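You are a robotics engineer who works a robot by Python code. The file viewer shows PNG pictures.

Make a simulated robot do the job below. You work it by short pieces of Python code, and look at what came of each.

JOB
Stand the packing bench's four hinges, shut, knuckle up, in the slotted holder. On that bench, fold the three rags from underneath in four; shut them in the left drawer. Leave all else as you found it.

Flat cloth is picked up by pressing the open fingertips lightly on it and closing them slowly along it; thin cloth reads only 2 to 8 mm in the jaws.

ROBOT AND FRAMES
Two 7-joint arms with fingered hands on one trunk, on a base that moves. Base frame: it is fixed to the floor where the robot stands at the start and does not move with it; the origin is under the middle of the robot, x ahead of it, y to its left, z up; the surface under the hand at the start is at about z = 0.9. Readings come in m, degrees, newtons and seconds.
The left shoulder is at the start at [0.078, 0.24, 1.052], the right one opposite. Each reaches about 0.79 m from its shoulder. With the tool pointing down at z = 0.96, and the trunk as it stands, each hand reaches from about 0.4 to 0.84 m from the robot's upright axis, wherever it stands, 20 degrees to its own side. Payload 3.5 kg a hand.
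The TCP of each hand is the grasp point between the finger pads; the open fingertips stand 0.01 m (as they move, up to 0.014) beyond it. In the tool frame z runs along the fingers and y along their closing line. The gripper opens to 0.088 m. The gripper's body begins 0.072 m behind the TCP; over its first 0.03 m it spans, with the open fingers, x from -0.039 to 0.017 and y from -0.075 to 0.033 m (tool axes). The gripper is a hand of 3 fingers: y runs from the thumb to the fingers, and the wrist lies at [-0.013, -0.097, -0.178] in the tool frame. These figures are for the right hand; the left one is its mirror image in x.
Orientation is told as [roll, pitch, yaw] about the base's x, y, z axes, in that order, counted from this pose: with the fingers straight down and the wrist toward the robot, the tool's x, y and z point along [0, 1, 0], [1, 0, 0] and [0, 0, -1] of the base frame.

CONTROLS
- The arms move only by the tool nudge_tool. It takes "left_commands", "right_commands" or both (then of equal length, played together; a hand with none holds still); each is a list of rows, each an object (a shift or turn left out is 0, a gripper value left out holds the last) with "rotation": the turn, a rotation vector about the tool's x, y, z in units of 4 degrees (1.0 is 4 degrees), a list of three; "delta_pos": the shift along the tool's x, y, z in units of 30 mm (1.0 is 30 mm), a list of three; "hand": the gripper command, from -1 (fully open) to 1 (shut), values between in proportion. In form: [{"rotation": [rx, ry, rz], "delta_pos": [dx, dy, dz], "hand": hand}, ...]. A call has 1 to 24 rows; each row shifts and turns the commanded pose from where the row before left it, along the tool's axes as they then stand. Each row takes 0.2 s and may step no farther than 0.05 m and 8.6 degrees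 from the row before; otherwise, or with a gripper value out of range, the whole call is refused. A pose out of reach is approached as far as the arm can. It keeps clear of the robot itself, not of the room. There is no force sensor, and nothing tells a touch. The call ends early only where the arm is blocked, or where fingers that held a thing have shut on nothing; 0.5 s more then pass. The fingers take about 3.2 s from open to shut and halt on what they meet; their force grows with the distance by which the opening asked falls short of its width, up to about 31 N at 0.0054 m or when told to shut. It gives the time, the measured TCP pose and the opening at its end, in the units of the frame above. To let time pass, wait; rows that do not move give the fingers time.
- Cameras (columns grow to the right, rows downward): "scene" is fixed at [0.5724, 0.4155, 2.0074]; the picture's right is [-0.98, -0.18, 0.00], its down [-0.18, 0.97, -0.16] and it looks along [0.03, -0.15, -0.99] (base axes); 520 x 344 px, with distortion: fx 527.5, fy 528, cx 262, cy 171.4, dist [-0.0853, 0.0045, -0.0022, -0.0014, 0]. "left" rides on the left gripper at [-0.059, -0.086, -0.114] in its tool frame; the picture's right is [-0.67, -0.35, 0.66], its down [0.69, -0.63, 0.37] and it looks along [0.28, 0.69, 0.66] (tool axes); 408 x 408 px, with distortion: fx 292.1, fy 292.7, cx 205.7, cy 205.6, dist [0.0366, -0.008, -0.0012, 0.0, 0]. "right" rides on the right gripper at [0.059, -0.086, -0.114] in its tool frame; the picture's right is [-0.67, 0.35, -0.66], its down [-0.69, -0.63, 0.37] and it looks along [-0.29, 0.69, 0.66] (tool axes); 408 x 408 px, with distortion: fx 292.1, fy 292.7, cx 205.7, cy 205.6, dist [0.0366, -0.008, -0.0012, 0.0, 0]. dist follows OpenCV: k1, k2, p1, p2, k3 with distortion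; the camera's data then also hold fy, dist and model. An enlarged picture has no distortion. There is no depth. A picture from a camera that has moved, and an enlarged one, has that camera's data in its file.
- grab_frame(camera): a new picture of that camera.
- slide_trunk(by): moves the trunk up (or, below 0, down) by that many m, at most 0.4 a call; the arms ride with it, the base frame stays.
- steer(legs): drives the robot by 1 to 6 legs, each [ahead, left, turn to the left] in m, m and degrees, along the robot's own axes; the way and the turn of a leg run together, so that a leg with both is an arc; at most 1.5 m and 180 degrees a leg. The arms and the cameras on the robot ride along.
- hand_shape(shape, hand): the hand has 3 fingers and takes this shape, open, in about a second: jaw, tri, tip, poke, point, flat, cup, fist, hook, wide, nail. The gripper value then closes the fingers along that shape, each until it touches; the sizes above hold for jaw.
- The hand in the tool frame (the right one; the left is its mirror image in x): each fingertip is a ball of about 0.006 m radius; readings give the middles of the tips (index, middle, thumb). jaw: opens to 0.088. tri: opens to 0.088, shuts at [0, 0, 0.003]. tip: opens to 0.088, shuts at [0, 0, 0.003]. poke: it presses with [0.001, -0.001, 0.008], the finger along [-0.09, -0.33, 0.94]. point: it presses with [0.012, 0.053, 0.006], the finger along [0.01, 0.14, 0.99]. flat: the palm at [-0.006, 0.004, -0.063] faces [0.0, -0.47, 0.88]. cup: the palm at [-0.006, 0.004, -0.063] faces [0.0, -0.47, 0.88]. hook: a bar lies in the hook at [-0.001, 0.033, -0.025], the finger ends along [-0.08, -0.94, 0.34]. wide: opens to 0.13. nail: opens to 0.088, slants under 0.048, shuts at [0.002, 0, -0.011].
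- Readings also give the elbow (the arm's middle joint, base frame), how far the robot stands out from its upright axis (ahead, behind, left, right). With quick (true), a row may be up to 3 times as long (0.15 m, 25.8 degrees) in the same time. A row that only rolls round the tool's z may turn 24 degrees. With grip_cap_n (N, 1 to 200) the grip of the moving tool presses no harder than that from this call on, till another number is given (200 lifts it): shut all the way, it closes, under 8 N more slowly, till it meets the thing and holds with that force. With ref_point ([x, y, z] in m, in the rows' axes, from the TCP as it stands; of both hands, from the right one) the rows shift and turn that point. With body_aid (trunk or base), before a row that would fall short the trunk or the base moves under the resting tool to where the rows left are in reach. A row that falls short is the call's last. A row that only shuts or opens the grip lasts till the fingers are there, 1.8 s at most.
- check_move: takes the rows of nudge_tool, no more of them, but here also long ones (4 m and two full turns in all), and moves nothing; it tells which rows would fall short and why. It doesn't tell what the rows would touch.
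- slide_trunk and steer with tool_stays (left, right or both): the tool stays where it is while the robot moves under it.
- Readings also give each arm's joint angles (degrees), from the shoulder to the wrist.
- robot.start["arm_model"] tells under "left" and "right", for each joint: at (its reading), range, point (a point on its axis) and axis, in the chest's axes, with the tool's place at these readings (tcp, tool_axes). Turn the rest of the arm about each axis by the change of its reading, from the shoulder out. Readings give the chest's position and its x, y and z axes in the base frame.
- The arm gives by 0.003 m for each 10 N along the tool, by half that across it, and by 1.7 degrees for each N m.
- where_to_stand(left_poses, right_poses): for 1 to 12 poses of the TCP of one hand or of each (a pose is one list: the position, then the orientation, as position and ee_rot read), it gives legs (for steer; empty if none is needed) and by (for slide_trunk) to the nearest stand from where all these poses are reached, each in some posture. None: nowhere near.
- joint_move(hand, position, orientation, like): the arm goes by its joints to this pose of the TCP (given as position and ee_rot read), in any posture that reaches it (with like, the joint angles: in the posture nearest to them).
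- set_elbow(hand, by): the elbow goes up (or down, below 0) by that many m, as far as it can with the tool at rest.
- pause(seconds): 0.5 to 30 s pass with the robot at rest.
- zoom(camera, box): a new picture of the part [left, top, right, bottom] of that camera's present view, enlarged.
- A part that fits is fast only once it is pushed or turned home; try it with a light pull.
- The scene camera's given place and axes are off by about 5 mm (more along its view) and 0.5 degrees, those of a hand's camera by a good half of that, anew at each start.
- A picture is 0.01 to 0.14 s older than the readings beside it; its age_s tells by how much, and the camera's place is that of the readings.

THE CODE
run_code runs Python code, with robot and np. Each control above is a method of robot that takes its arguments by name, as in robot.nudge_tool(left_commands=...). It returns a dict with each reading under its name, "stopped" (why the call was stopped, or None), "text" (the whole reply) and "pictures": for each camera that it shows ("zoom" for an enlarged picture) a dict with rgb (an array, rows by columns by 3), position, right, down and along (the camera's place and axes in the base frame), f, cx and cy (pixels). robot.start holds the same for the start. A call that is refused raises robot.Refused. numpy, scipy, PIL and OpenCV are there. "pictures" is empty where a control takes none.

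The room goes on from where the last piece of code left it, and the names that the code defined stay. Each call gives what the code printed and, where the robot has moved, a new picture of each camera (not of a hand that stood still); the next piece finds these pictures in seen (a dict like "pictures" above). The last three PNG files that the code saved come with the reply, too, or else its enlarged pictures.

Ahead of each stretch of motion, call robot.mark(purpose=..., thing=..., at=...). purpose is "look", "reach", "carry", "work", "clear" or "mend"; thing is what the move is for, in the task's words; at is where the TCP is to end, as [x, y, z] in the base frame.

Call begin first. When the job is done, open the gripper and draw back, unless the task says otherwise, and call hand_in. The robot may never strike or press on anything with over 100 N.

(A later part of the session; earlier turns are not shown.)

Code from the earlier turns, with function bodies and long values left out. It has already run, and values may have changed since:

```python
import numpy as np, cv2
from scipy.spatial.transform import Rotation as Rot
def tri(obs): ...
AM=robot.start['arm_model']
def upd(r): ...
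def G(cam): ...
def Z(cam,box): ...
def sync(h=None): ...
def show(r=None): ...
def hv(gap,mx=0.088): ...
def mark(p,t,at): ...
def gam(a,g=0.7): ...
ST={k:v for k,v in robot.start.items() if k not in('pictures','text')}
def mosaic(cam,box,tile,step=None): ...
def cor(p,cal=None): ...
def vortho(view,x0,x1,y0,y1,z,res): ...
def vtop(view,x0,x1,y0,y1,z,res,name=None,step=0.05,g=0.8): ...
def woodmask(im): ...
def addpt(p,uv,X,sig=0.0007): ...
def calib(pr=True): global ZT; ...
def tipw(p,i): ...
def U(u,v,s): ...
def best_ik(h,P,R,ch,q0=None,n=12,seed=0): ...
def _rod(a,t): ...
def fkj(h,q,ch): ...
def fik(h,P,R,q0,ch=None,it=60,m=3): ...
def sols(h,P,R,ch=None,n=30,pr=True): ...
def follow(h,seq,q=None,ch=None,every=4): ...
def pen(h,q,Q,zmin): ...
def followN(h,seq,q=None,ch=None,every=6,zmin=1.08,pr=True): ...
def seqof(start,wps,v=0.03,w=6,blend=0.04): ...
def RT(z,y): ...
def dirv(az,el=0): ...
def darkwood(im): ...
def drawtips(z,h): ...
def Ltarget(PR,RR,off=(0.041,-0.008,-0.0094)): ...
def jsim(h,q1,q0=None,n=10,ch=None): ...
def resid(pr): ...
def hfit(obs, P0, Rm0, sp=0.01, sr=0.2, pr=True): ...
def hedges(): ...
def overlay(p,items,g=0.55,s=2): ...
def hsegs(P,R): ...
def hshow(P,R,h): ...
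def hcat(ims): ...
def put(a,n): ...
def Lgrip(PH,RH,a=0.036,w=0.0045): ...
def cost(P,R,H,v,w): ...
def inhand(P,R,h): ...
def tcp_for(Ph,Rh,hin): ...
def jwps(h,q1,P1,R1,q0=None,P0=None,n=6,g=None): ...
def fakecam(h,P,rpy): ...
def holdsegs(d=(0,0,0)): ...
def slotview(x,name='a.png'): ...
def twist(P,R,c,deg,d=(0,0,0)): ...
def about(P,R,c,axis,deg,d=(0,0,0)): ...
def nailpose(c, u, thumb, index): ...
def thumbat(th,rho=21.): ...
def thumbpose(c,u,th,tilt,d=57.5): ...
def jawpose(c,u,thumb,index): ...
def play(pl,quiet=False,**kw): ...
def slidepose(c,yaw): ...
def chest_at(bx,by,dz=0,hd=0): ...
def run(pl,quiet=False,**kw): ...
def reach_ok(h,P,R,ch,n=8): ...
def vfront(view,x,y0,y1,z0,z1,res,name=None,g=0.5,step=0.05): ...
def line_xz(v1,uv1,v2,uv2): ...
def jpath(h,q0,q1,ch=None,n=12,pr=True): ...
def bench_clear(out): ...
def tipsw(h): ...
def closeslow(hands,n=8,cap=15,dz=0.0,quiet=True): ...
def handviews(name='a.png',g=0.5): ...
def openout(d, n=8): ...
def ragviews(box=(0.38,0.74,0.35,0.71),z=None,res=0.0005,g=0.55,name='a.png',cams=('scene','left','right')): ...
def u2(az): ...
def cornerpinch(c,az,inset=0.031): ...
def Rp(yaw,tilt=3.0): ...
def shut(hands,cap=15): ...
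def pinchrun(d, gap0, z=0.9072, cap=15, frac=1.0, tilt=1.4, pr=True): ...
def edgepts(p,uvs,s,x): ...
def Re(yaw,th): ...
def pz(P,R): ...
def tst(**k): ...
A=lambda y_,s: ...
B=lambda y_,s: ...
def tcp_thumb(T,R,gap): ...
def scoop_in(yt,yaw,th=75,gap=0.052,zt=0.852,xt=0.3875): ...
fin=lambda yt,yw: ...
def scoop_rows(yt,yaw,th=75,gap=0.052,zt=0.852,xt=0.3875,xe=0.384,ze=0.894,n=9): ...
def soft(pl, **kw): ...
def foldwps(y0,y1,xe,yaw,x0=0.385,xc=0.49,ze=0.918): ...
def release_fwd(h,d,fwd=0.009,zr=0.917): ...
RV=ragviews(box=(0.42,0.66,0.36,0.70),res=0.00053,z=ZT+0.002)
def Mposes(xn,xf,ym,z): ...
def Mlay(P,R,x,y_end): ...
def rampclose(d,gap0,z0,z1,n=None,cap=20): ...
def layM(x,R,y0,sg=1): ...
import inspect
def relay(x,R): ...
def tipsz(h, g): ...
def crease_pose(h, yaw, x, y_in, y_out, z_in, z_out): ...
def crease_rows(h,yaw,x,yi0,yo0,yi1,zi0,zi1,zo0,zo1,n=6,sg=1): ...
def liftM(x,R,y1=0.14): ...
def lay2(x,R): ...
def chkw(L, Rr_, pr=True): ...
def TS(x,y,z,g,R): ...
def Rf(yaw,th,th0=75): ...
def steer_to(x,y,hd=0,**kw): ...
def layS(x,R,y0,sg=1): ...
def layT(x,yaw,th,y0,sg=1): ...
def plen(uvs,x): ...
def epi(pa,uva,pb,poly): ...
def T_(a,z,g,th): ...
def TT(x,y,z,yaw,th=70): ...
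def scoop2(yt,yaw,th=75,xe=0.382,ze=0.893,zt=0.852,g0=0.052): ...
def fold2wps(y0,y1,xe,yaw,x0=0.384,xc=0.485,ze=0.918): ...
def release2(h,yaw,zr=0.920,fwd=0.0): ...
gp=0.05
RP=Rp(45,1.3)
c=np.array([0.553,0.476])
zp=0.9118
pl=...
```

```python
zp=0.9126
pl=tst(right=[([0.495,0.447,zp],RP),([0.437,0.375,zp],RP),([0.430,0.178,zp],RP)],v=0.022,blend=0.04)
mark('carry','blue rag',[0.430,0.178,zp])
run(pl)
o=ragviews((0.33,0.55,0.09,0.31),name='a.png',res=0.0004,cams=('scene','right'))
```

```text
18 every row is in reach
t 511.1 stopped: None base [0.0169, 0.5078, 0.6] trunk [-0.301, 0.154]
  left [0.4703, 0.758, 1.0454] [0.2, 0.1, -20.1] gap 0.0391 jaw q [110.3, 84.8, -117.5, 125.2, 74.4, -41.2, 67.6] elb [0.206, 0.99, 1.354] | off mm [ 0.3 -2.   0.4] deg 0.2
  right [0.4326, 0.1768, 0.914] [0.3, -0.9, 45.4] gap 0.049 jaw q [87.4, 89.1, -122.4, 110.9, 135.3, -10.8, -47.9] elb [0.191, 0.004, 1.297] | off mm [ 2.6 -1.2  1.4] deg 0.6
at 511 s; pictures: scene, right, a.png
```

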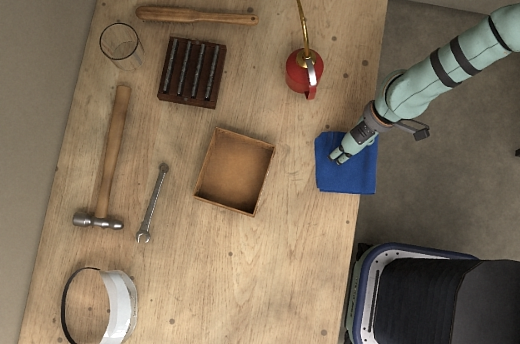

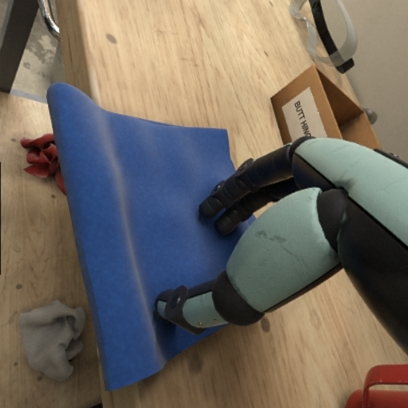

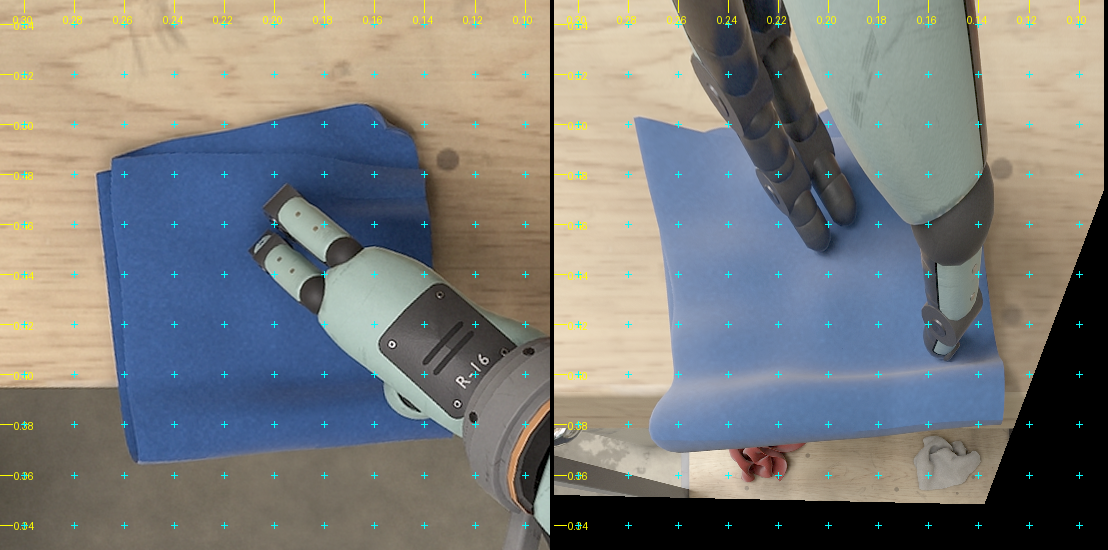

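```python
zr1=Z('right',[10,120,80,190]);zr2=Z('right',[10,295,100,385])
put(hcat([cv2.resize(gam(z['rgb'],0.6),None,fx=2,fy=2,interpolation=cv2.INTER_CUBIC) for z in (zr1,zr2)]),'a.png')
print(type(RV),RV.keys() if isinstance(RV,dict) else len(RV))
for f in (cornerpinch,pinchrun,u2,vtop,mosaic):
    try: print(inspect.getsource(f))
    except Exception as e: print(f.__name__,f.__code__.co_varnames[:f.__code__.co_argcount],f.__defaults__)
```

```text
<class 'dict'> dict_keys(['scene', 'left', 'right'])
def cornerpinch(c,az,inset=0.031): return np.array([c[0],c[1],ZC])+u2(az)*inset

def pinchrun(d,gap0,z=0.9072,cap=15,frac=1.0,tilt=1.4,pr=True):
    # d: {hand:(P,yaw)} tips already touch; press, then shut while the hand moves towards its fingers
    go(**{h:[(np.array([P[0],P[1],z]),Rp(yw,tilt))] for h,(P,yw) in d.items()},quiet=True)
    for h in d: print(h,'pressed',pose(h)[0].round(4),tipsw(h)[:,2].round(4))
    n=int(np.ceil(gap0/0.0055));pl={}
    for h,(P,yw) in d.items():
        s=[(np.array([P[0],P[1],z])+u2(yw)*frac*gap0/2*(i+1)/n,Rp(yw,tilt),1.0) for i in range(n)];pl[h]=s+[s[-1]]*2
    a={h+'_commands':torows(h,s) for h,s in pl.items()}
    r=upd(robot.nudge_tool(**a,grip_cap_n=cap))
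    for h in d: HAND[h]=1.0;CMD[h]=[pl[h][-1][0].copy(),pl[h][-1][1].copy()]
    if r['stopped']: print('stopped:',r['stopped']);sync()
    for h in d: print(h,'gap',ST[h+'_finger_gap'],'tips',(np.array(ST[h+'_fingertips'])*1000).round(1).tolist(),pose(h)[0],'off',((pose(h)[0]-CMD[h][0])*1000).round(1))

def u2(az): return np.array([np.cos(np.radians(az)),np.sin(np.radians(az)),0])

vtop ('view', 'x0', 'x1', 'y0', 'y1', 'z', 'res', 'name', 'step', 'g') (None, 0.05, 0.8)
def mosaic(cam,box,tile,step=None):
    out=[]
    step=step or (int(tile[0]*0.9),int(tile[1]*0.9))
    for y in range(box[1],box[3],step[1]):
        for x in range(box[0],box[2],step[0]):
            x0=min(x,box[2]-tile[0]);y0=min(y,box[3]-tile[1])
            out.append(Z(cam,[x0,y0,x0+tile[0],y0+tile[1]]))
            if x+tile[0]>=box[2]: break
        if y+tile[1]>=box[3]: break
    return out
at 511 s; pictures: a.png
```

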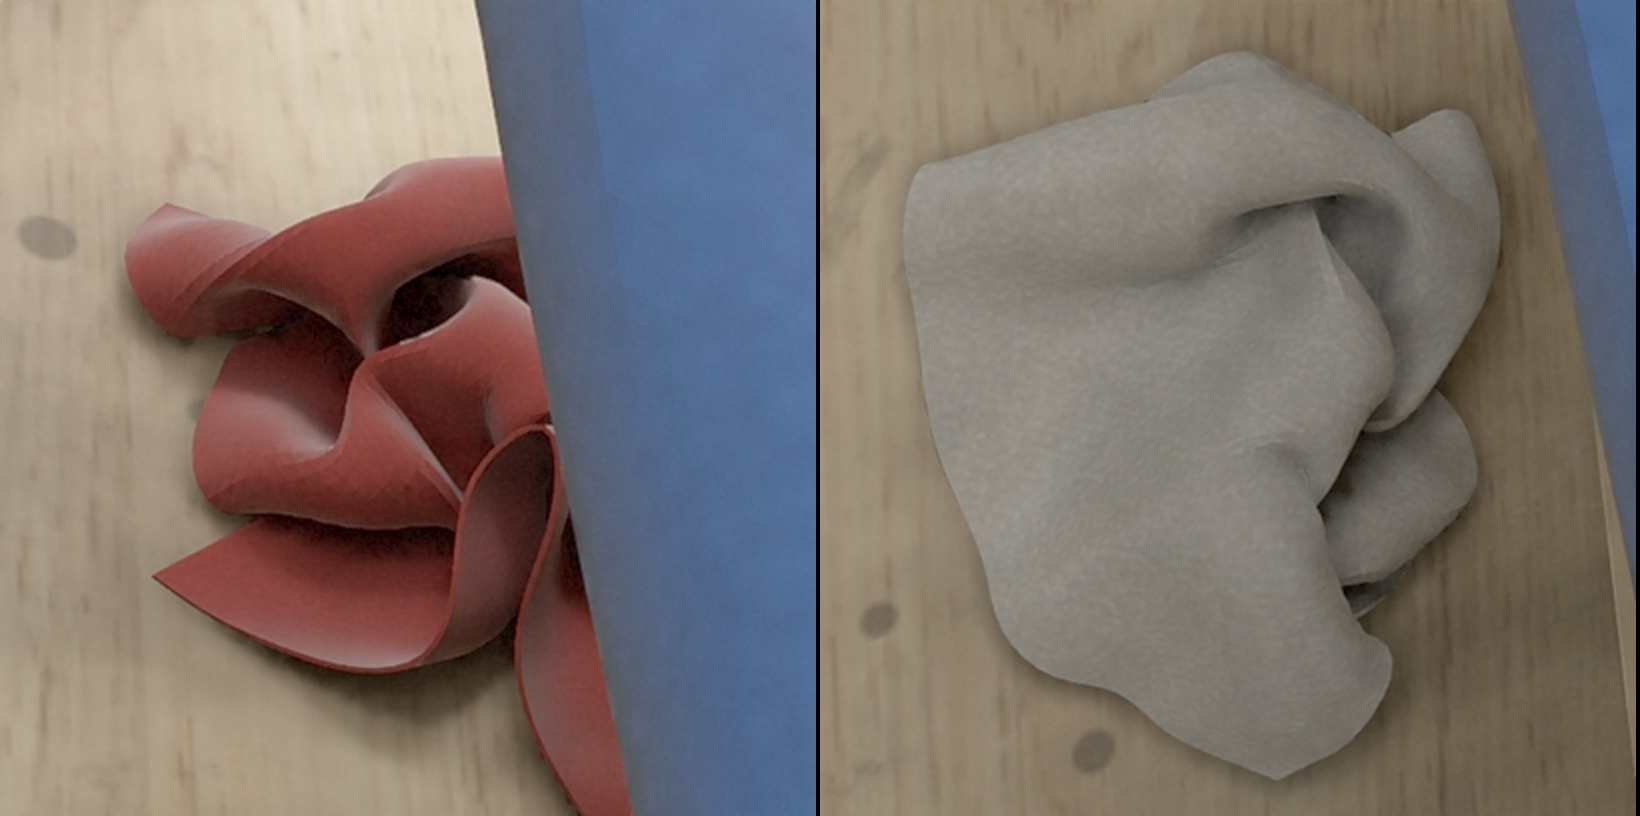

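```python
mark('clear','blue rag',[0.42,0.20,0.975])
pl=tst(right=[([0.430,0.178,0.935],RP),([0.425,0.205,0.985],Rp(38,0))],v=0.025);run(pl,quiet=True)
mark('reach','red rag',[0.29,0.28,0.985])
steer_to(-0.117,0.585,0)
yb=ST['robot x, y, heading'][1]
pl=tst(left=[([0.315,yb+0.27,0.86],Rp(-15,0)),([0.285,yb+0.22,0.62],Rp(-20,0))],right=[([0.295,yb-0.29,0.84],Rp(30,0)),([0.285,yb-0.22,0.62],Rp(25,0))],v=0.045)
for h in pl: followN(h,pl[h],zmin=0.6,every=4)
```

```text
5 every row is in reach
t 514.7 stopped: None base [-0.1199, 0.5867, -0.2] trunk [-0.301, 0.154]
  left [0.335, 0.8316, 1.0459] [0.2, 0.0, -20.7] gap 0.0391 jaw q [110.4, 84.9, -117.5, 125.2, 74.6, -41.2, 67.5] elb [0.074, 1.066, 1.353] | off mm [0. 0. 0.] deg 0.0
  right [0.2862, 0.2775, 0.9855] [0.2, -0.2, 37.7] gap 0.0499 jaw q [114.4, 92.7, -139.8, 122.3, 90.3, -15.2, 11.7] elb [0.029, 0.087, 1.346] | off mm [0. 0. 0.] deg 0.0
11 every row is in reach
    3 [  79.   76. -111.  118.   33.  -39.   97.] err 0.0 elb [0.11 1.07 1.26] wr [0.23 0.89 1.07]
    7 [ 44.  56. -89.  94.  12. -37.  95.] err 0.0 elb [0.09 1.04 1.09] wr [0.21 0.87 0.89]
    10 [ 30.  40. -77.  71.   2. -25.  82.] err 0.0 elb [0.06 0.99 1.01] wr [0.2  0.85 0.8 ]
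    3 [  65.   79. -102.  113.   31.  -22.   70.] err 0.0 elb [0.07 0.09 1.22] wr [0.22 0.24 1.03]
    7 [ 44.  56. -92.  90.   6. -26.  88.] err 0.0 elb [0.09 0.14 1.09] wr [0.21 0.29 0.88]
    10 [ 31.  40. -79.  70.   3. -20.  76.] err 0.0 elb [0.06 0.19 1.01] wr [0.2  0.31 0.8 ]
at 515 s; pictures: scene, right, left
```

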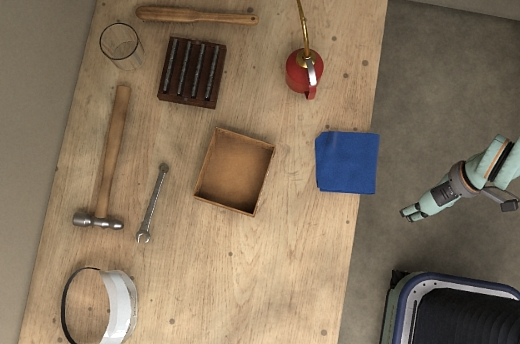

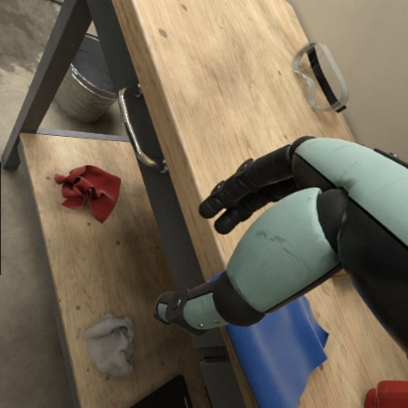

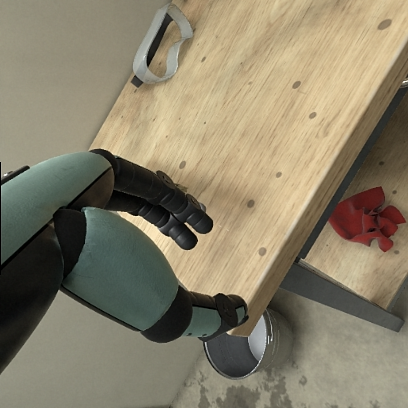

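```python
H1=Z('right',[100,75,200,185]);RR1=Z('right',[45,150,135,240]);RL1=Z('left',[320,175,407,262])
mark('reach','red rag',pl['left'][-1][0])
run(pl)
ims=[G(c)['rgb'] for c in ('left','right')]
put(hcat([cv2.resize(gam(z['rgb'],0.6),None,fx=2,fy=2,interpolation=cv2.INTER_CUBIC) for z in (RL1,RR1)]),'a.png')
```

```text
t 518.1 stopped: None base [-0.1197, 0.5866, -0.2] trunk [-0.301, 0.154]
  left [0.2865, 0.8063, 0.6199] [-0.1, 0.2, -19.9] gap 0.0391 jaw q [41.4, 41.0, -97.6, 72.1, -9.3, -28.7, 112.8] elb [0.101, 0.982, 1.036] | off mm [ 1.5 -0.4 -0.1] deg 0.2
  right [0.2864, 0.3667, 0.6195] [0.1, -0.1, 24.9] gap 0.0499 jaw q [31.5, 40.9, -79.2, 70.4, 1.4, -20.3, 78.3] elb [0.061, 0.185, 1.014] | off mm [ 1.4  0.  -0.5] deg 0.2
at 518 s; pictures: scene, right, left, a.png
```

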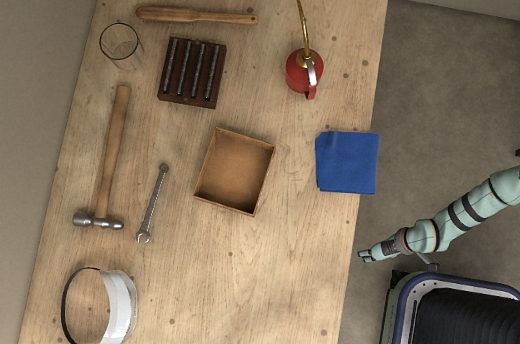

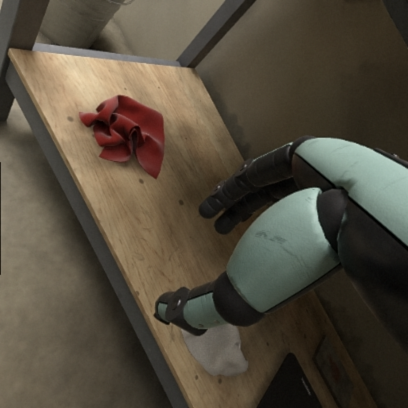

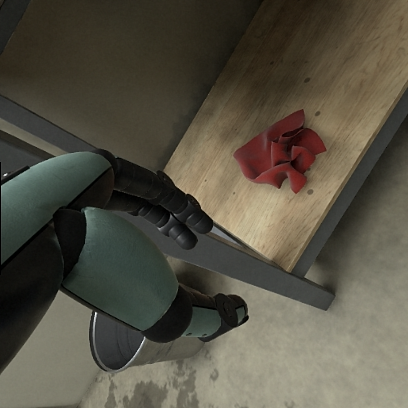

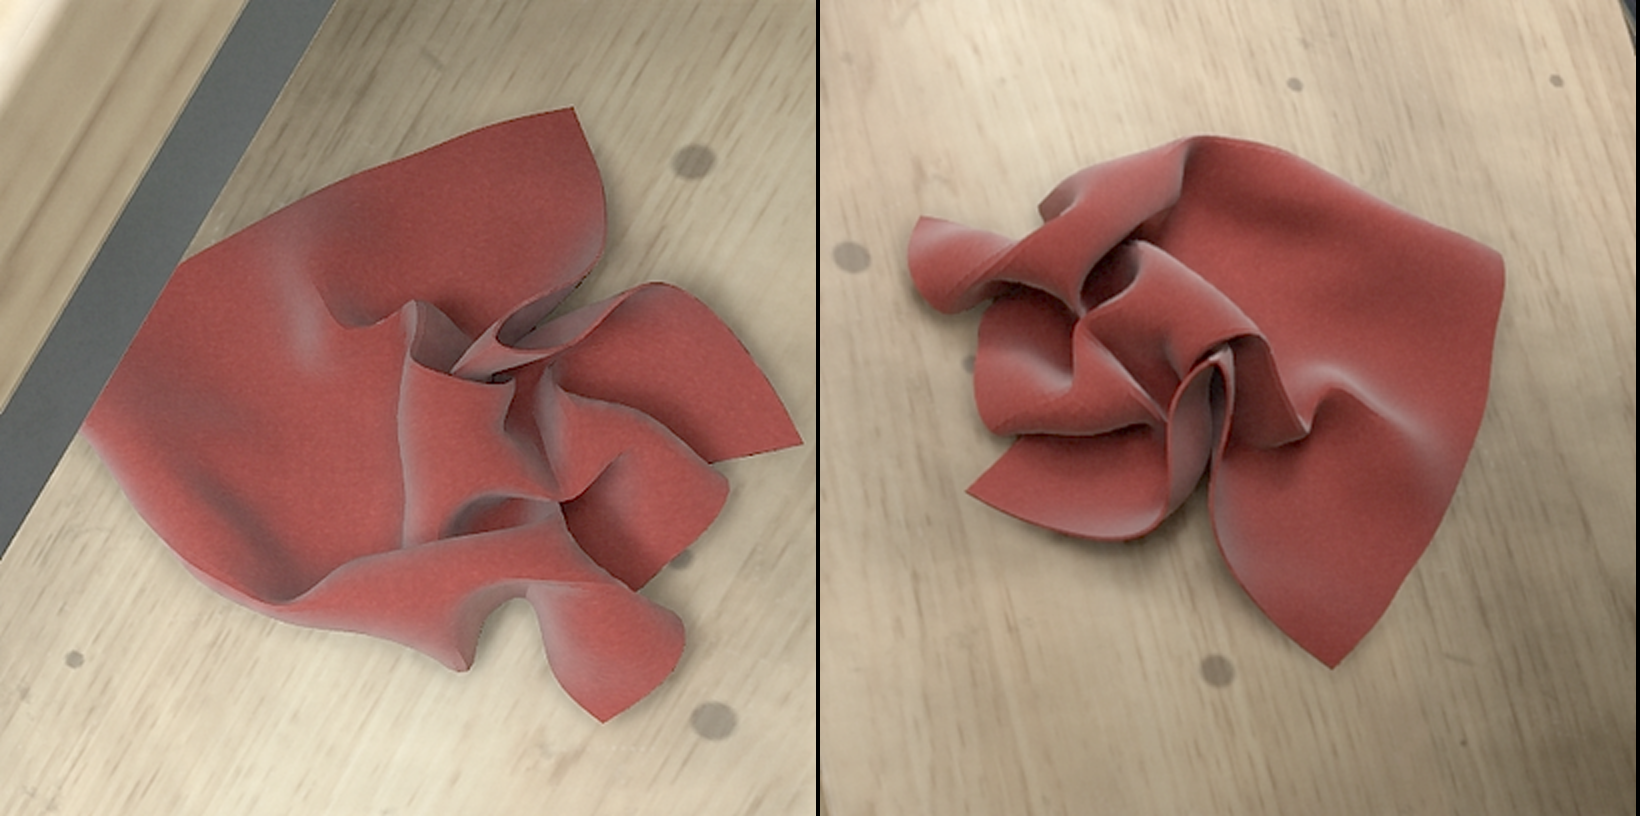

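```python
RL2=Z('left',[225,100,335,210]);RR2=Z('right',[70,85,180,195])
W2=Z('right',[170,300,270,400])
r=upd(robot.slide_trunk(by=-0.29));sync();show()
print(ST['chest position'],ST['chest axes'],ST['stands out'])
put(hcat([cv2.resize(gam(z['rgb'],0.6),None,fx=2,fy=2,interpolation=cv2.INTER_CUBIC) for z in (RL2,RR2)]),'a.png')
```

```text
t 522.2 stopped: None base [-0.1197, 0.5866, -0.2] trunk [-0.011, 0.444]
  left [0.2864, 0.8069, 0.3316] [0.0, -0.1, -20.0] gap 0.0391 jaw q [15.3, 46.7, -39.0, 106.1, 5.2, -41.1, 58.3] elb [0.022, 1.03, 0.653] | off mm [0. 0. 0.] deg 0.0
  right [0.2869, 0.3665, 0.3308] [0.2, 0.1, 25.1] gap 0.0499 jaw q [15.0, 46.2, -36.5, 105.0, 12.7, -37.4, 44.7] elb [0.017, 0.146, 0.652] | off mm [0. 0. 0.] deg 0.0
[0.0028, 0.5876, 0.8977] [[0.8697, -0.0037, -0.4936], [0.0043, 1.0, 0.0], [0.4936, -0.0021, 0.8697]] [0.46, 0.25, 0.52, 0.52]
at 522 s; pictures: scene, right, left, a.png
```

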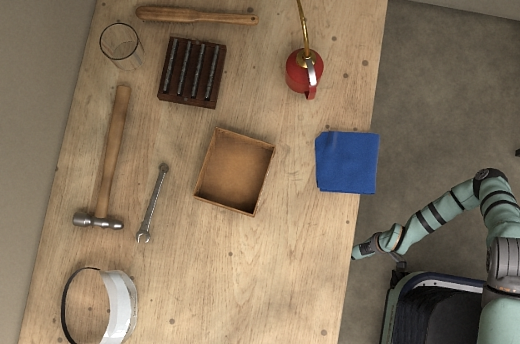

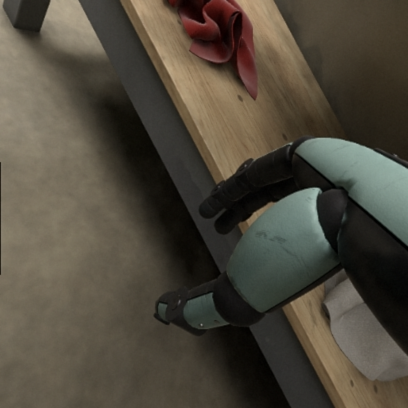

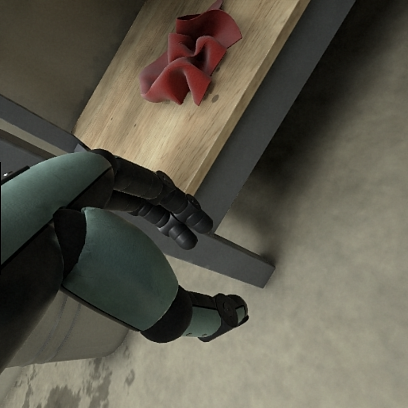

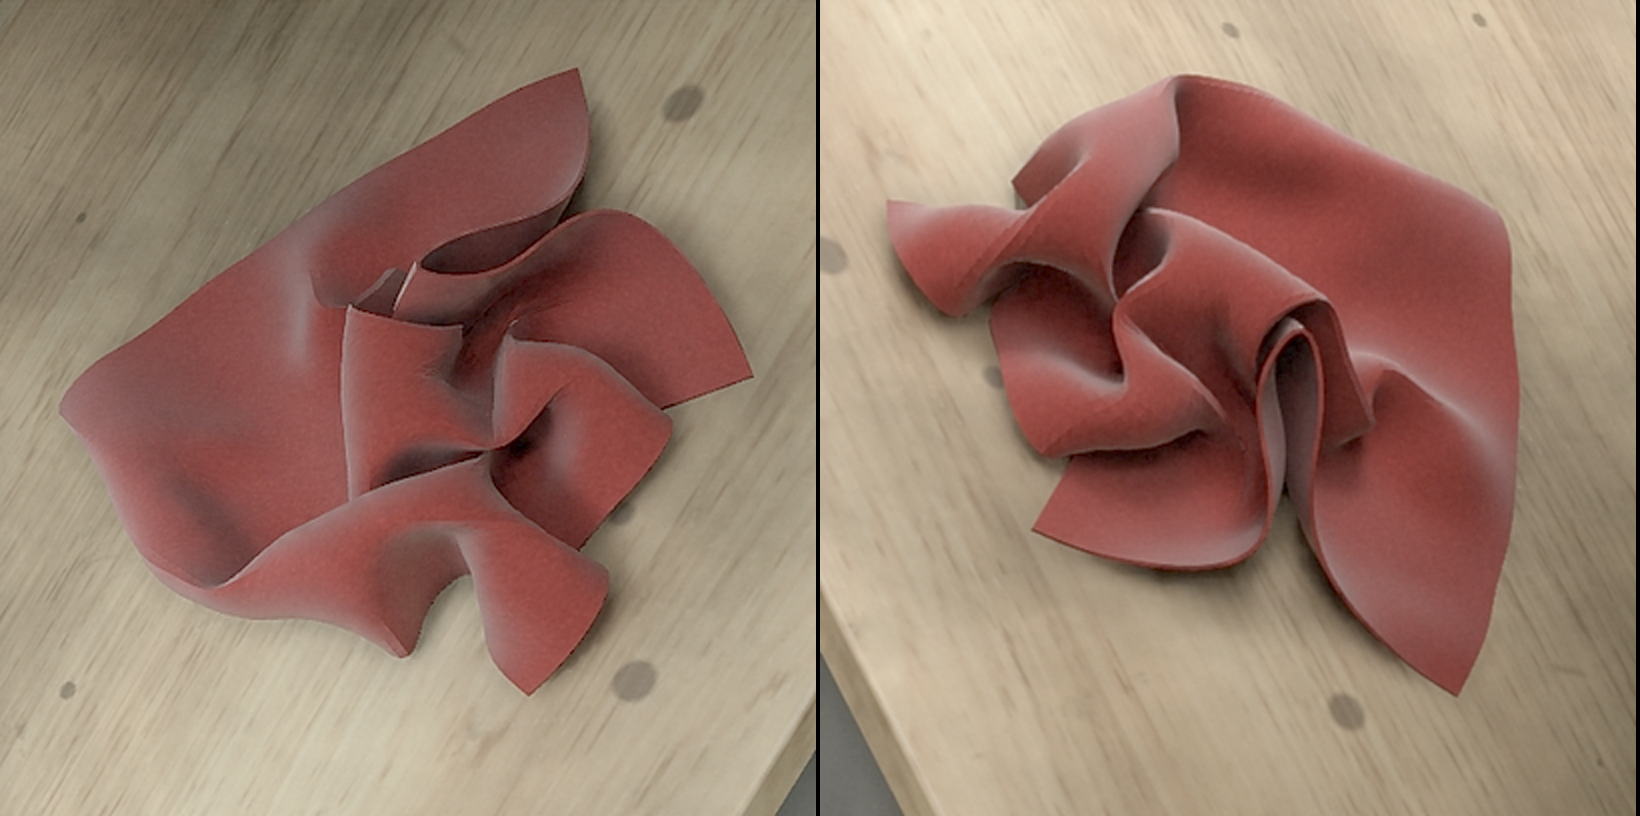

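```python
def T2(a,ua,b,ub,s=2): 
    X,e=tri([(cor(a),U(*ua,s)),(cor(b),U(*ub,s))]);return X.round(4),round(e[0]*1000,1)
for n,a,b in [('A',(577,68),(1459,695)),('B',(752,376),(1033,530)),('C',(529,694),(888,200)),('C2',(608,580),(957,317)),('E',(403,657),(1013,182)),('D',(60,408),(1503,218)),('lobe',(672,425),(1045,455)),('Bcurl',(620,210),(1255,555)),('neck',(460,535),(1030,210)),('apex',(487,455),(1115,297))]:
    print(n,T2(RL2,a,RR2,(b[0]-820,b[1])))
RL3=Z('left',[135,0,250,115]);RR3=Z('right',[155,0,265,110])
put(hcat([cv2.resize(gam(z['rgb'],0.55),None,fx=2,fy=2,interpolation=cv2.INTER_CUBIC) for z in (RL3,RR3)]),'a.png')
put(hcat([vtop([z],0.48,0.76,0.48,0.76,0.25,0.0004,g=0.6,step=0.02) for z in (RL2,RR2)]),'b.png')
```

```text
A (array([0.6236, 0.508 , 0.2462]), 0.5)
B (array([0.5171, 0.5848, 0.2451]), 0.3)
C (array([0.5233, 0.684 , 0.2465]), 0.4)
C2 (array([0.5241, 0.6478, 0.2454]), 2.3)
E (array([0.5646, 0.6881, 0.2458]), 0.1)
D (array([0.7327, 0.6589, 0.2555]), 0.8)
lobe (array([0.5291, 0.604 , 0.2476]), 0.9)
Bcurl (array([0.5649, 0.5577, 0.2653]), 0.8)
neck (array([0.5415, 0.6594, 0.2789]), 1.9)
apex (array([0.5558, 0.6348, 0.2724]), 0.4)
at 522 s; pictures: a.png, b.png
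```

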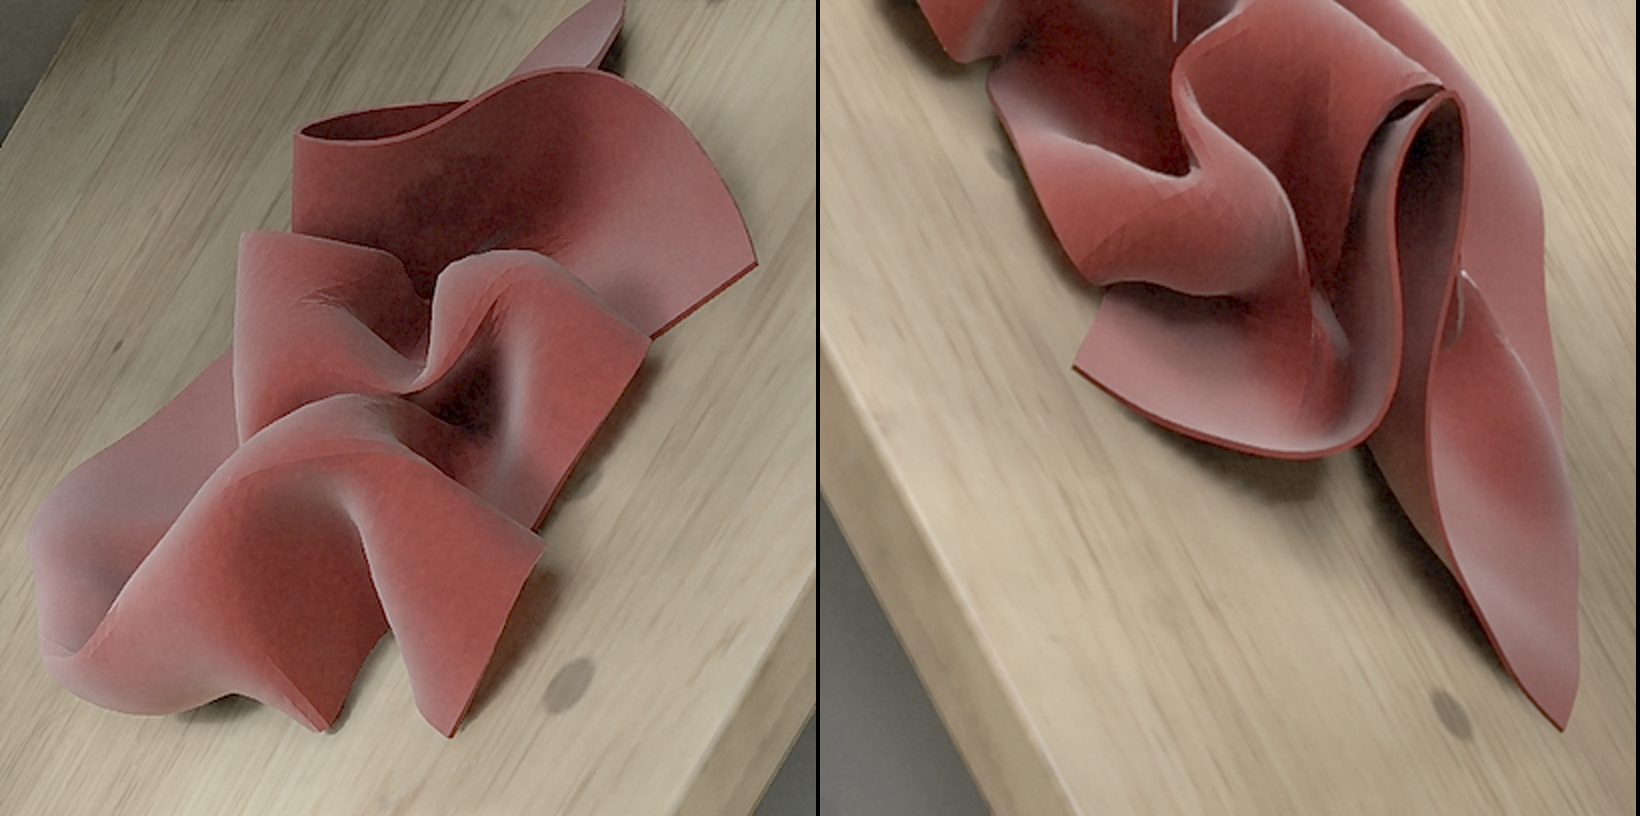

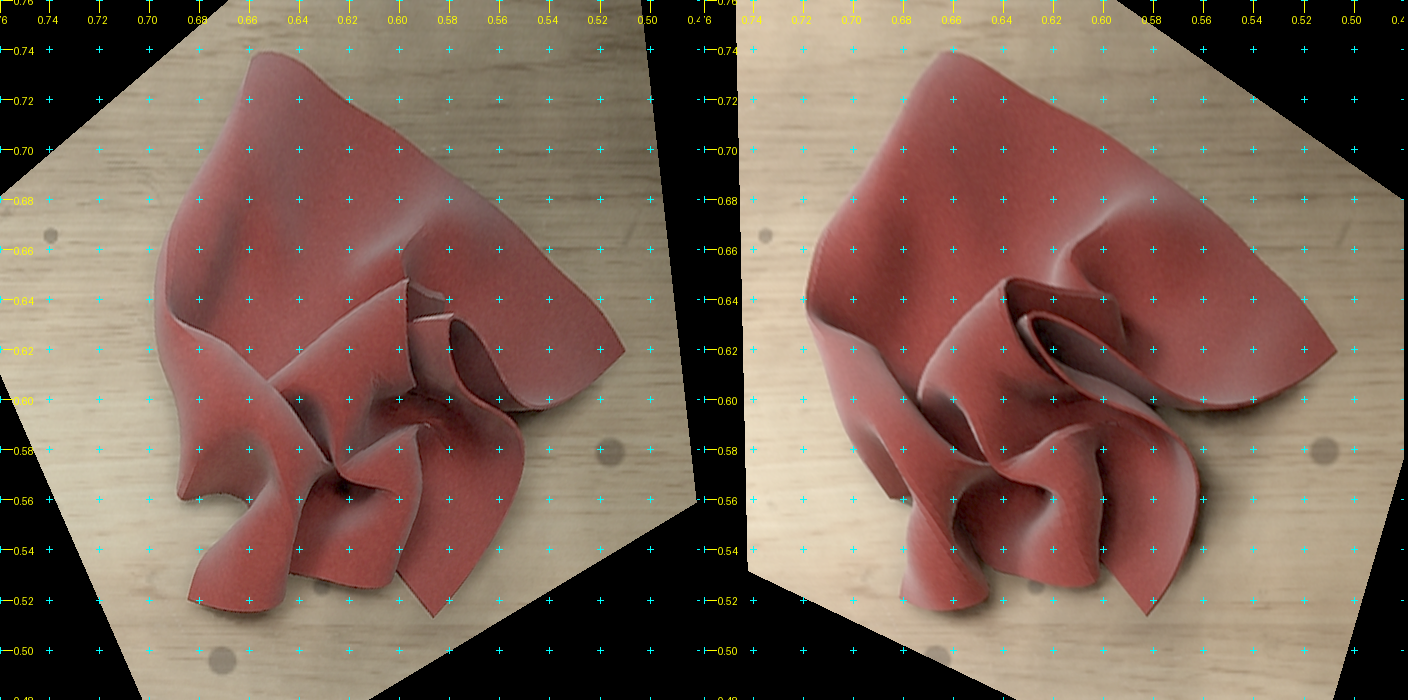

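```python
ZS=0.2455
for bx,by in [(-0.02,0.585),(0.02,0.585),(0.05,0.585),(0.02,0.62),(0.05,0.62)]:
    ch=chest_at(bx,by,dz=-0.008);print('base',bx,by,'chest',ch[0].round(3))
    for h,P,yw in (('left',[0.545,0.583,0.256],-15),('right',[0.628,0.537,0.256],70),('right',[0.628,0.537,0.256],50)):
        q,e,Q=fik(h,np.array(P),Rp(yw,1),ST[h+'_joint angles'],ch,it=200)
        print('   ',h,yw,'err',round(e,4),q.round(0),'sh',Q[1].round(2),'elb',Q[3].round(2),'wr',Q[5].round(2))
print(robot.where_to_stand(left_poses=[[0.545,0.583,0.256,0,0,-15]],right_poses=[[0.628,0.537,0.256,0,0,65]])['text'])
```

```text
base -0.02 0.585 chest [0.102 0.586 0.89 ]
    left -15 err 0.0 [ 54.   3. -44.  42.  -8. -36.  68.] sh [0.15 0.82 0.87] elb [0.28 0.78 0.6 ] wr [0.45 0.62 0.43]
    right 70 err 0.0674 [  82.    3. -144.    5.   27.   41.   65.] sh [0.16 0.35 0.88] elb [0.4  0.39 0.7 ] wr [0.57 0.46 0.48]
    right 50 err 0.0878 [  86.   10. -137.   24.   45.   16.   64.] sh [0.16 0.35 0.88] elb [0.35 0.42 0.65] wr [0.55 0.49 0.45]
base 0.02 0.585 chest [0.142 0.586 0.89 ]
    left -15 err 0.0 [ 46.   5. -43.  54. -11. -42.  68.] sh [0.19 0.82 0.87] elb [0.28 0.8  0.58] wr [0.45 0.62 0.43]
    right 70 err 0.0209 [  75.    2. -144.    5.   22.   42.   64.] sh [0.2  0.35 0.88] elb [0.42 0.39 0.67] wr [0.59 0.44 0.45]
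    right 50 err 0.0001 [  80.    6. -144.   15.   51.   19.   62.] sh [0.2  0.35 0.88] elb [0.4  0.4  0.65] wr [0.57 0.45 0.43]
base 0.05 0.585 chest [0.172 0.586 0.89 ]
    left -15 err 0.0 [ 40.   5. -43.  61. -13. -44.  69.] sh [0.22 0.82 0.87] elb [0.29 0.81 0.58] wr [0.45 0.62 0.43]
    right 70 err 0.0001 [  80.    8. -144.   18.   36.   32.   52.] sh [0.23 0.35 0.88] elb [0.44 0.39 0.66] wr [0.61 0.44 0.43]
    right 50 err 0.0001 [  75.   20. -101.   40.   65.   -0.   14.] sh [0.23 0.35 0.87] elb [0.44 0.34 0.66] wr [0.57 0.45 0.43]
base 0.02 0.62 chest [0.142 0.621 0.89 ]
    left -15 err 0.0001 [ 49.  -1. -43.  46. -15. -41.  72.] sh [0.19 0.86 0.87] elb [0.29 0.8  0.59] wr [0.45 0.62 0.43]
    right 70 err 0.0158 [  76.    7. -144.    5.   25.   43.   59.] sh [0.2  0.38 0.88] elb [0.42 0.41 0.67] wr [0.6  0.44 0.44]
    right 50 err 0.0001 [  82.   13. -140.   27.   64.   19.   44.] sh [0.2  0.38 0.88] elb [0.42 0.4  0.67] wr [0.57 0.45 0.43]
base 0.05 0.62 chest [0.172 0.621 0.89 ]
    left -15 err 0.0 [ 43.  -0. -44.  54. -17. -44.  72.] sh [0.22 0.86 0.87] elb [0.3  0.81 0.58] wr [0.45 0.62 0.43]
    right 70 err 0.0001 [  83.   14. -144.   27.   44.   33.   43.] sh [0.23 0.38 0.88] elb [0.45 0.4  0.67] wr [0.61 0.44 0.43]
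    right 50 err 0.0001 [  75.   25. -103.   44.   61.    2.   17.] sh [0.23 0.38 0.87] elb [0.44 0.35 0.67] wr [0.57 0.45 0.43]
legs: [[0.225, -0.075, 0.0], [0.0, 0.0, 15.0]]
by: 0.0
at 522 s; pictures: scene
```

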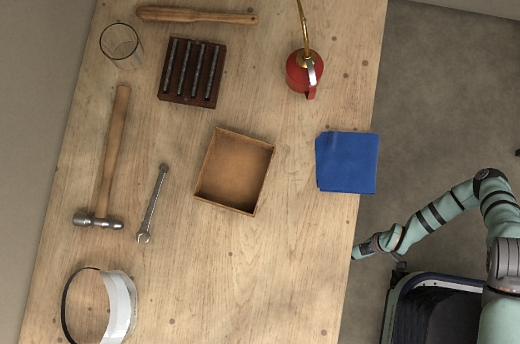

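```python
def Rlean(yaw,lean,tilt=1.0):
    # lean>0: wrist moves toward the tool's +x side
    return Rp(yaw,tilt)@Rot.from_euler('y',-lean,degrees=True).as_matrix()
print((Rlean(80,20)@np.array([-0.013,-0.097,-0.178])).round(3))
def segd(a,b,p):
    t=np.clip((p-a)@(b-a)/((b-a)@(b-a)),0,1);return np.linalg.norm(a+t*(b-a)-p)
def armclear(Q):
    out=[]
    for p in ([0.446,0.735],[0.40,0.80],[0.395,0.865]):
        p=np.array(p);out.append(min(segd(Q[1][[0,2]],Q[3][[0,2]],p),segd(Q[3][[0,2]],Q[5][[0,2]],p)))
    return np.round(out,3)
for bx,by in [(0.02,0.585),(0.05,0.585),(0.08,0.585)]:
    ch=chest_at(bx,by,dz=-0.008);print('base',bx,by)
    for yw,ln in ((80,20),(65,20),(65,12)):
        res=sols('right',[0.628,0.537,0.256],Rlean(yw,ln),ch,n=14,pr=False)
        print('  ',yw,ln,[(Q[3].round(2).tolist(),int(q[3]),armclear(Q).min()) for q,Q in res[:1]+res[-1:]])
```

```text
[-0.065 -0.09   0.17 ]
base 0.02 0.585
   80 20 [([0.41, 0.39, 0.66], 23, np.float64(0.079)), ([0.36, 0.4, 0.63], 22, np.float64(0.131))]
   65 20 [([0.39, 0.46, 0.67], 34, np.float64(0.084)), ([0.33, 0.38, 0.61], 34, np.float64(0.149))]
   65 12 [([0.4, 0.44, 0.66], 25, np.float64(0.086)), ([0.36, 0.4, 0.62], 25, np.float64(0.134))]
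base 0.05 0.585
   80 20 [([0.42, 0.47, 0.67], 41, np.float64(0.06)), ([0.33, 0.41, 0.6], 41, np.float64(0.138))]
   65 20 [([0.41, 0.49, 0.68], 47, np.float64(0.062)), ([0.32, 0.38, 0.59], 46, np.float64(0.146))]
   65 12 [([0.42, 0.48, 0.68], 42, np.float64(0.056)), ([0.34, 0.39, 0.59], 42, np.float64(0.138))]
base 0.08 0.585
   80 20 [([0.45, 0.49, 0.69], 52, np.float64(0.033)), ([0.33, 0.41, 0.58], 52, np.float64(0.128))]
   65 20 [([0.35, 0.33, 0.58], 56, np.float64(0.12)), ([0.31, 0.38, 0.58], 55, np.float64(0.133))]
   65 12 [([0.44, 0.5, 0.69], 53, np.float64(0.034)), ([0.33, 0.4, 0.58], 52, np.float64(0.128))]
at 522 s; pictures: none, as the robot has not moved
```

```python
bx=ST['robot x, y, heading'][0];dx=0.035-bx
RB=Rp(-12,1.0);RA=Rlean(72,15)
pl=tst(left=[([0.33,0.70,0.335],Rp(-15,0),hv(0.04)),([0.535-dx,0.60,0.325],RB,hv(0.04))],right=[([0.36,0.42,0.335],Rlean(50,8),hv(0.046)),([0.60-dx,0.485,0.325],RA,hv(0.046))],v=0.04)
mark('reach','red rag',[0.535,0.60,0.325])
run(pl)
steer_to(0.035,0.586,0)
print(ST['stands out'])
ims=[G(c)['rgb'] for c in ('left','right')]
put(hcat([cv2.resize(gam(i,0.55),None,fx=2,fy=2) for i in ims]),'a.png')
```

```text
8 every row is in reach
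t 524.9 stopped: None base [-0.1197, 0.5866, -0.2] trunk [-0.011, 0.444]
  left [0.3802, 0.5993, 0.3234] [-0.2, -0.7, -12.2] gap 0.0391 jaw q [35.8, 10.2, -40.9, 81.6, -2.3, -60.7, 65.4] elb [0.099, 0.841, 0.579] | off mm [-0.1 -0.7 -1.6] deg 0.4
  right [0.4449, 0.485, 0.3234] [-15.1, -1.0, 71.9] gap 0.0458 jaw q [67.3, 41.6, -81.6, 74.8, 37.6, -15.3, 6.2] elb [0.25, 0.224, 0.687] | off mm [-0.4  0.  -1.6] deg 0.1
t 526.6 stopped: None base [0.0343, 0.5868, -0.2] trunk [-0.011, 0.444]
  left [0.5352, 0.6006, 0.3228] [-0.2, -0.7, -12.0] gap 0.0391 jaw q [35.8, 10.2, -41.0, 81.6, -2.3, -60.6, 65.4] elb [0.253, 0.841, 0.579] | off mm [0. 0. 0.] deg 0.0
  right [0.6, 0.486, 0.3226] [-15.0, -0.9, 72.1] gap 0.0458 jaw q [67.3, 41.7, -81.7, 74.8, 37.6, -15.2, 6.2] elb [0.406, 0.225, 0.687] | off mm [0. 0. 0.] deg 0.0
[0.59, 0.25, 0.32, 0.43]
at 527 s; pictures: scene, right, left, a.png
```

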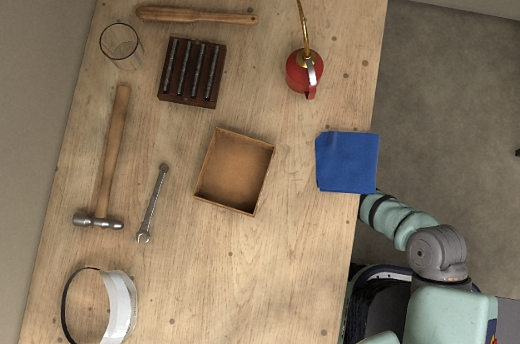

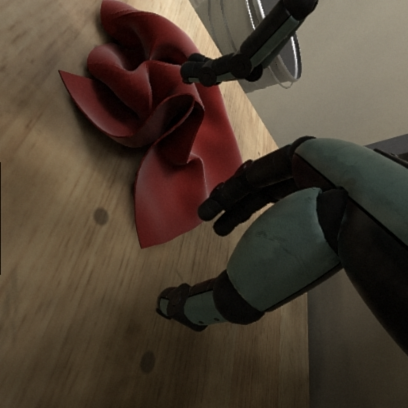

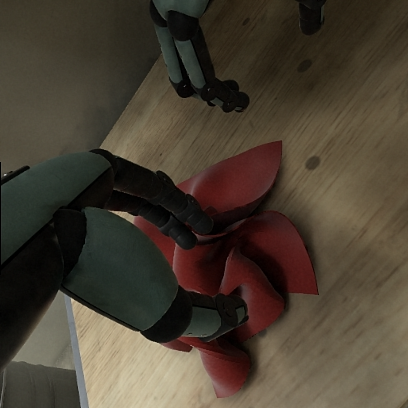

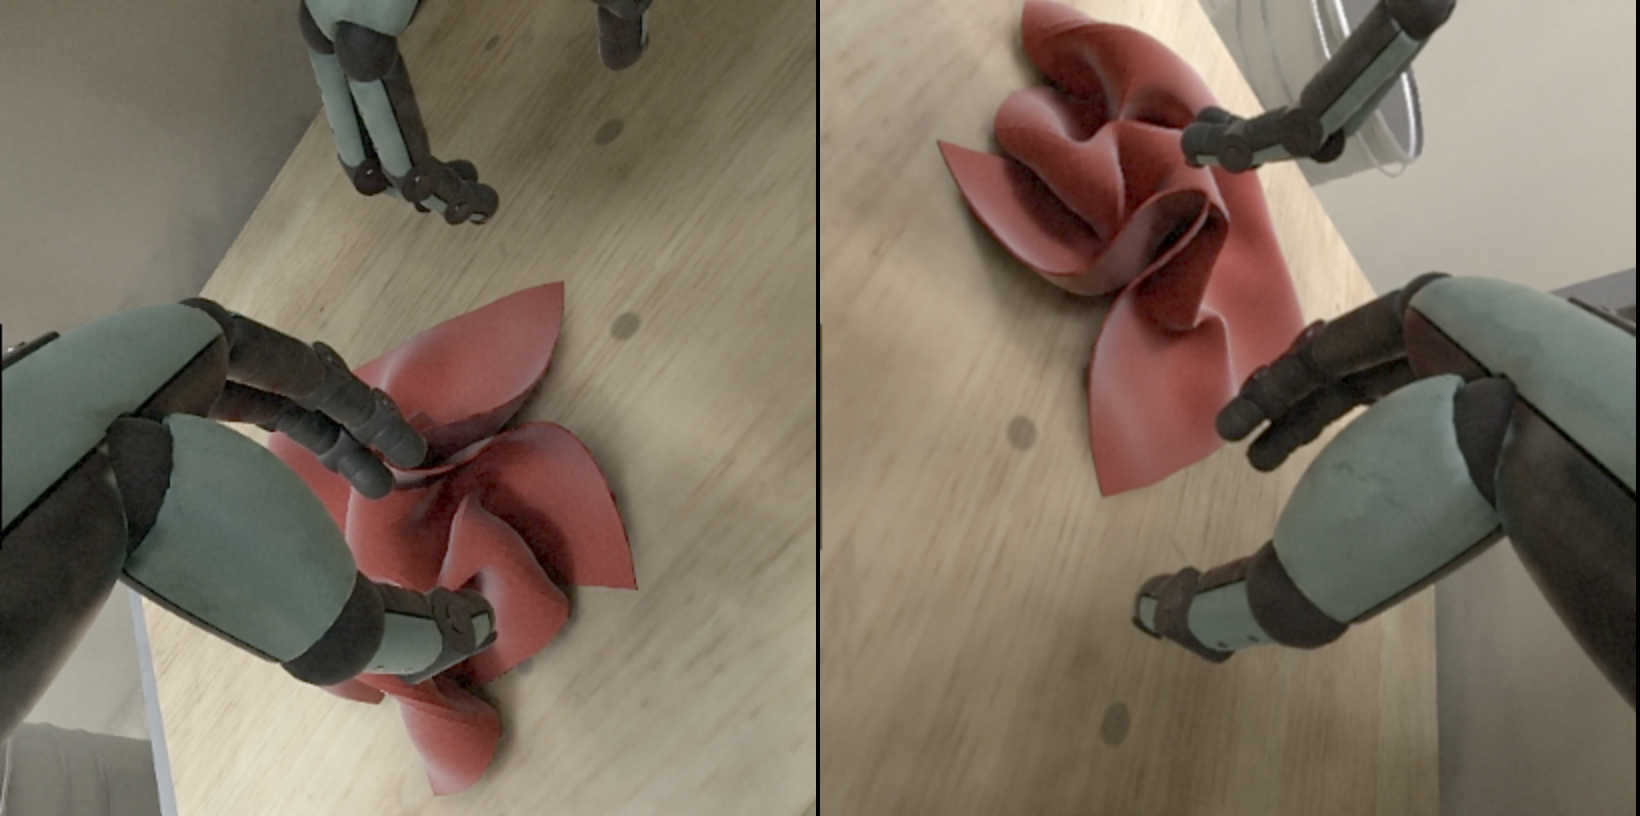

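```python
pl_,pr_=G('left'),G('right')
print('A',tri([(cor(pl_),(563/2,283/2)),(cor(pr_),((1103-820)/2,496/2))]))
print('B',tri([(cor(pl_),(636/2,588/2)),(cor(pr_),((938-820)/2,142/2))]))
zl=Z('left',[190,190,330,330]);zr=Z('right',[50,50,190,190]);zr2=Z('right',[110,120,250,260])
put(hcat([vtop([zl],0.50,0.62,0.53,0.65,0.2475,0.0002,g=0.55,step=0.01),vtop([zr2],0.58,0.70,0.49,0.61,0.2475,0.0002,g=0.55,step=0.01)]),'a.png')
r=upd(robot.set_elbow(hand='right',by=-0.06));sync();show()
```

```text
A (array([0.62223577, 0.50862475, 0.24598663]), [0.0007592716963213848, 0.0007592716963211783])
B (array([0.51548609, 0.58468411, 0.24667764]), [0.0005824595072035849, 0.0005824595072034014])
t 527.8 stopped: None base [0.034, 0.5868, -0.2] trunk [-0.011, 0.444]
  left [0.5348, 0.6006, 0.3233] [-0.2, -0.7, -12.0] gap 0.0391 jaw q [35.9, 10.2, -41.0, 81.4, -2.3, -60.5, 65.4] elb [0.253, 0.841, 0.58] | off mm [0. 0. 0.] deg 0.0
  right [0.5996, 0.4859, 0.3234] [-14.9, -1.0, 72.1] gap 0.0458 jaw q [48.9, 32.6, -47.0, 73.9, 59.4, -33.4, -35.4] elb [0.335, 0.239, 0.628] | off mm [0. 0. 0.] deg 0.0
at 528 s; pictures: scene, a.png
```

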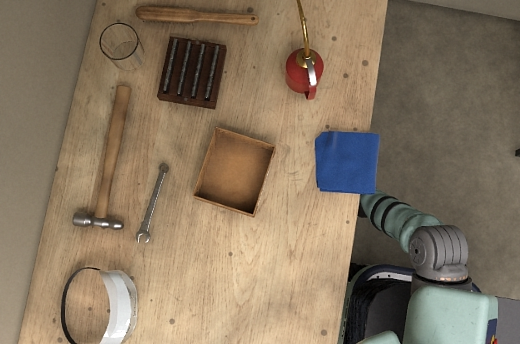

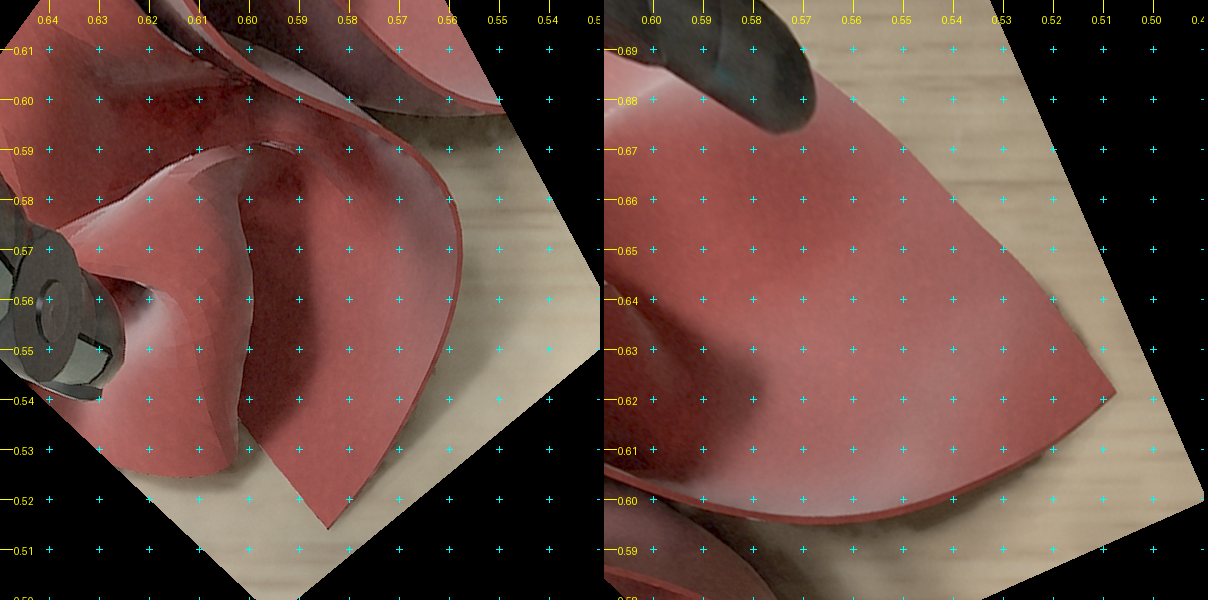

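```python
RB=Rp(-8,1.0);PB=np.array([0.5505,0.580,0.2545])
pl=tst(left=[(PB+[-0.003,0.002,0.035],RB,hv(0.04)),(PB+[0,0,0.008],RB,hv(0.04))],v=0.02)
mark('reach','red rag',PB)
run(pl,quiet=True)
r=soft({'left':[(PB+[0,0,0.003],RB,hv(0.04)),(PB,RB,hv(0.04))]});print(tipsw('left'))
r=rampclose({'left':(PB,RB)},0.04,0.2542,0.2553)
zl=Z('left',[150,150,370,370]);zr=Z('right',[20,20,240,240])
put(hcat([cv2.resize(gam(z['rgb'],0.5),None,fx=2,fy=2,interpolation=cv2.INTER_CUBIC) for z in (zl,zr)]),'a.png')
```

```text
5 every row is in reach
left gap 0.0396 tips [[-4.7, 25.5, 3.2], [9.0, 25.6, 2.6], [1.0, -27.3, 1.8]] [0.5508 0.5792 0.2565] off [ 0.3 -0.8  2. ] q [44.3, 0.9, -40.8, 52.1, -18.6, -45.5, 78.2]
[[0.57544918 0.57098959 0.25374552]
 [0.57744449 0.58454381 0.25434718]
 [0.52394008 0.58398474 0.25422382]]
left gap 0.0016 tips [[-7.1, 6.6, 2.8], [8.7, 2.3, -0.1], [-0.6, 3.1, -1.5]] [0.5504 0.5795 0.2555] off [-0.1 -0.5  0.2] q [44.2, 1.0, -40.8, 52.1, -18.6, -45.5, 78.1]
at 534 s; pictures: scene, left, a.png
```

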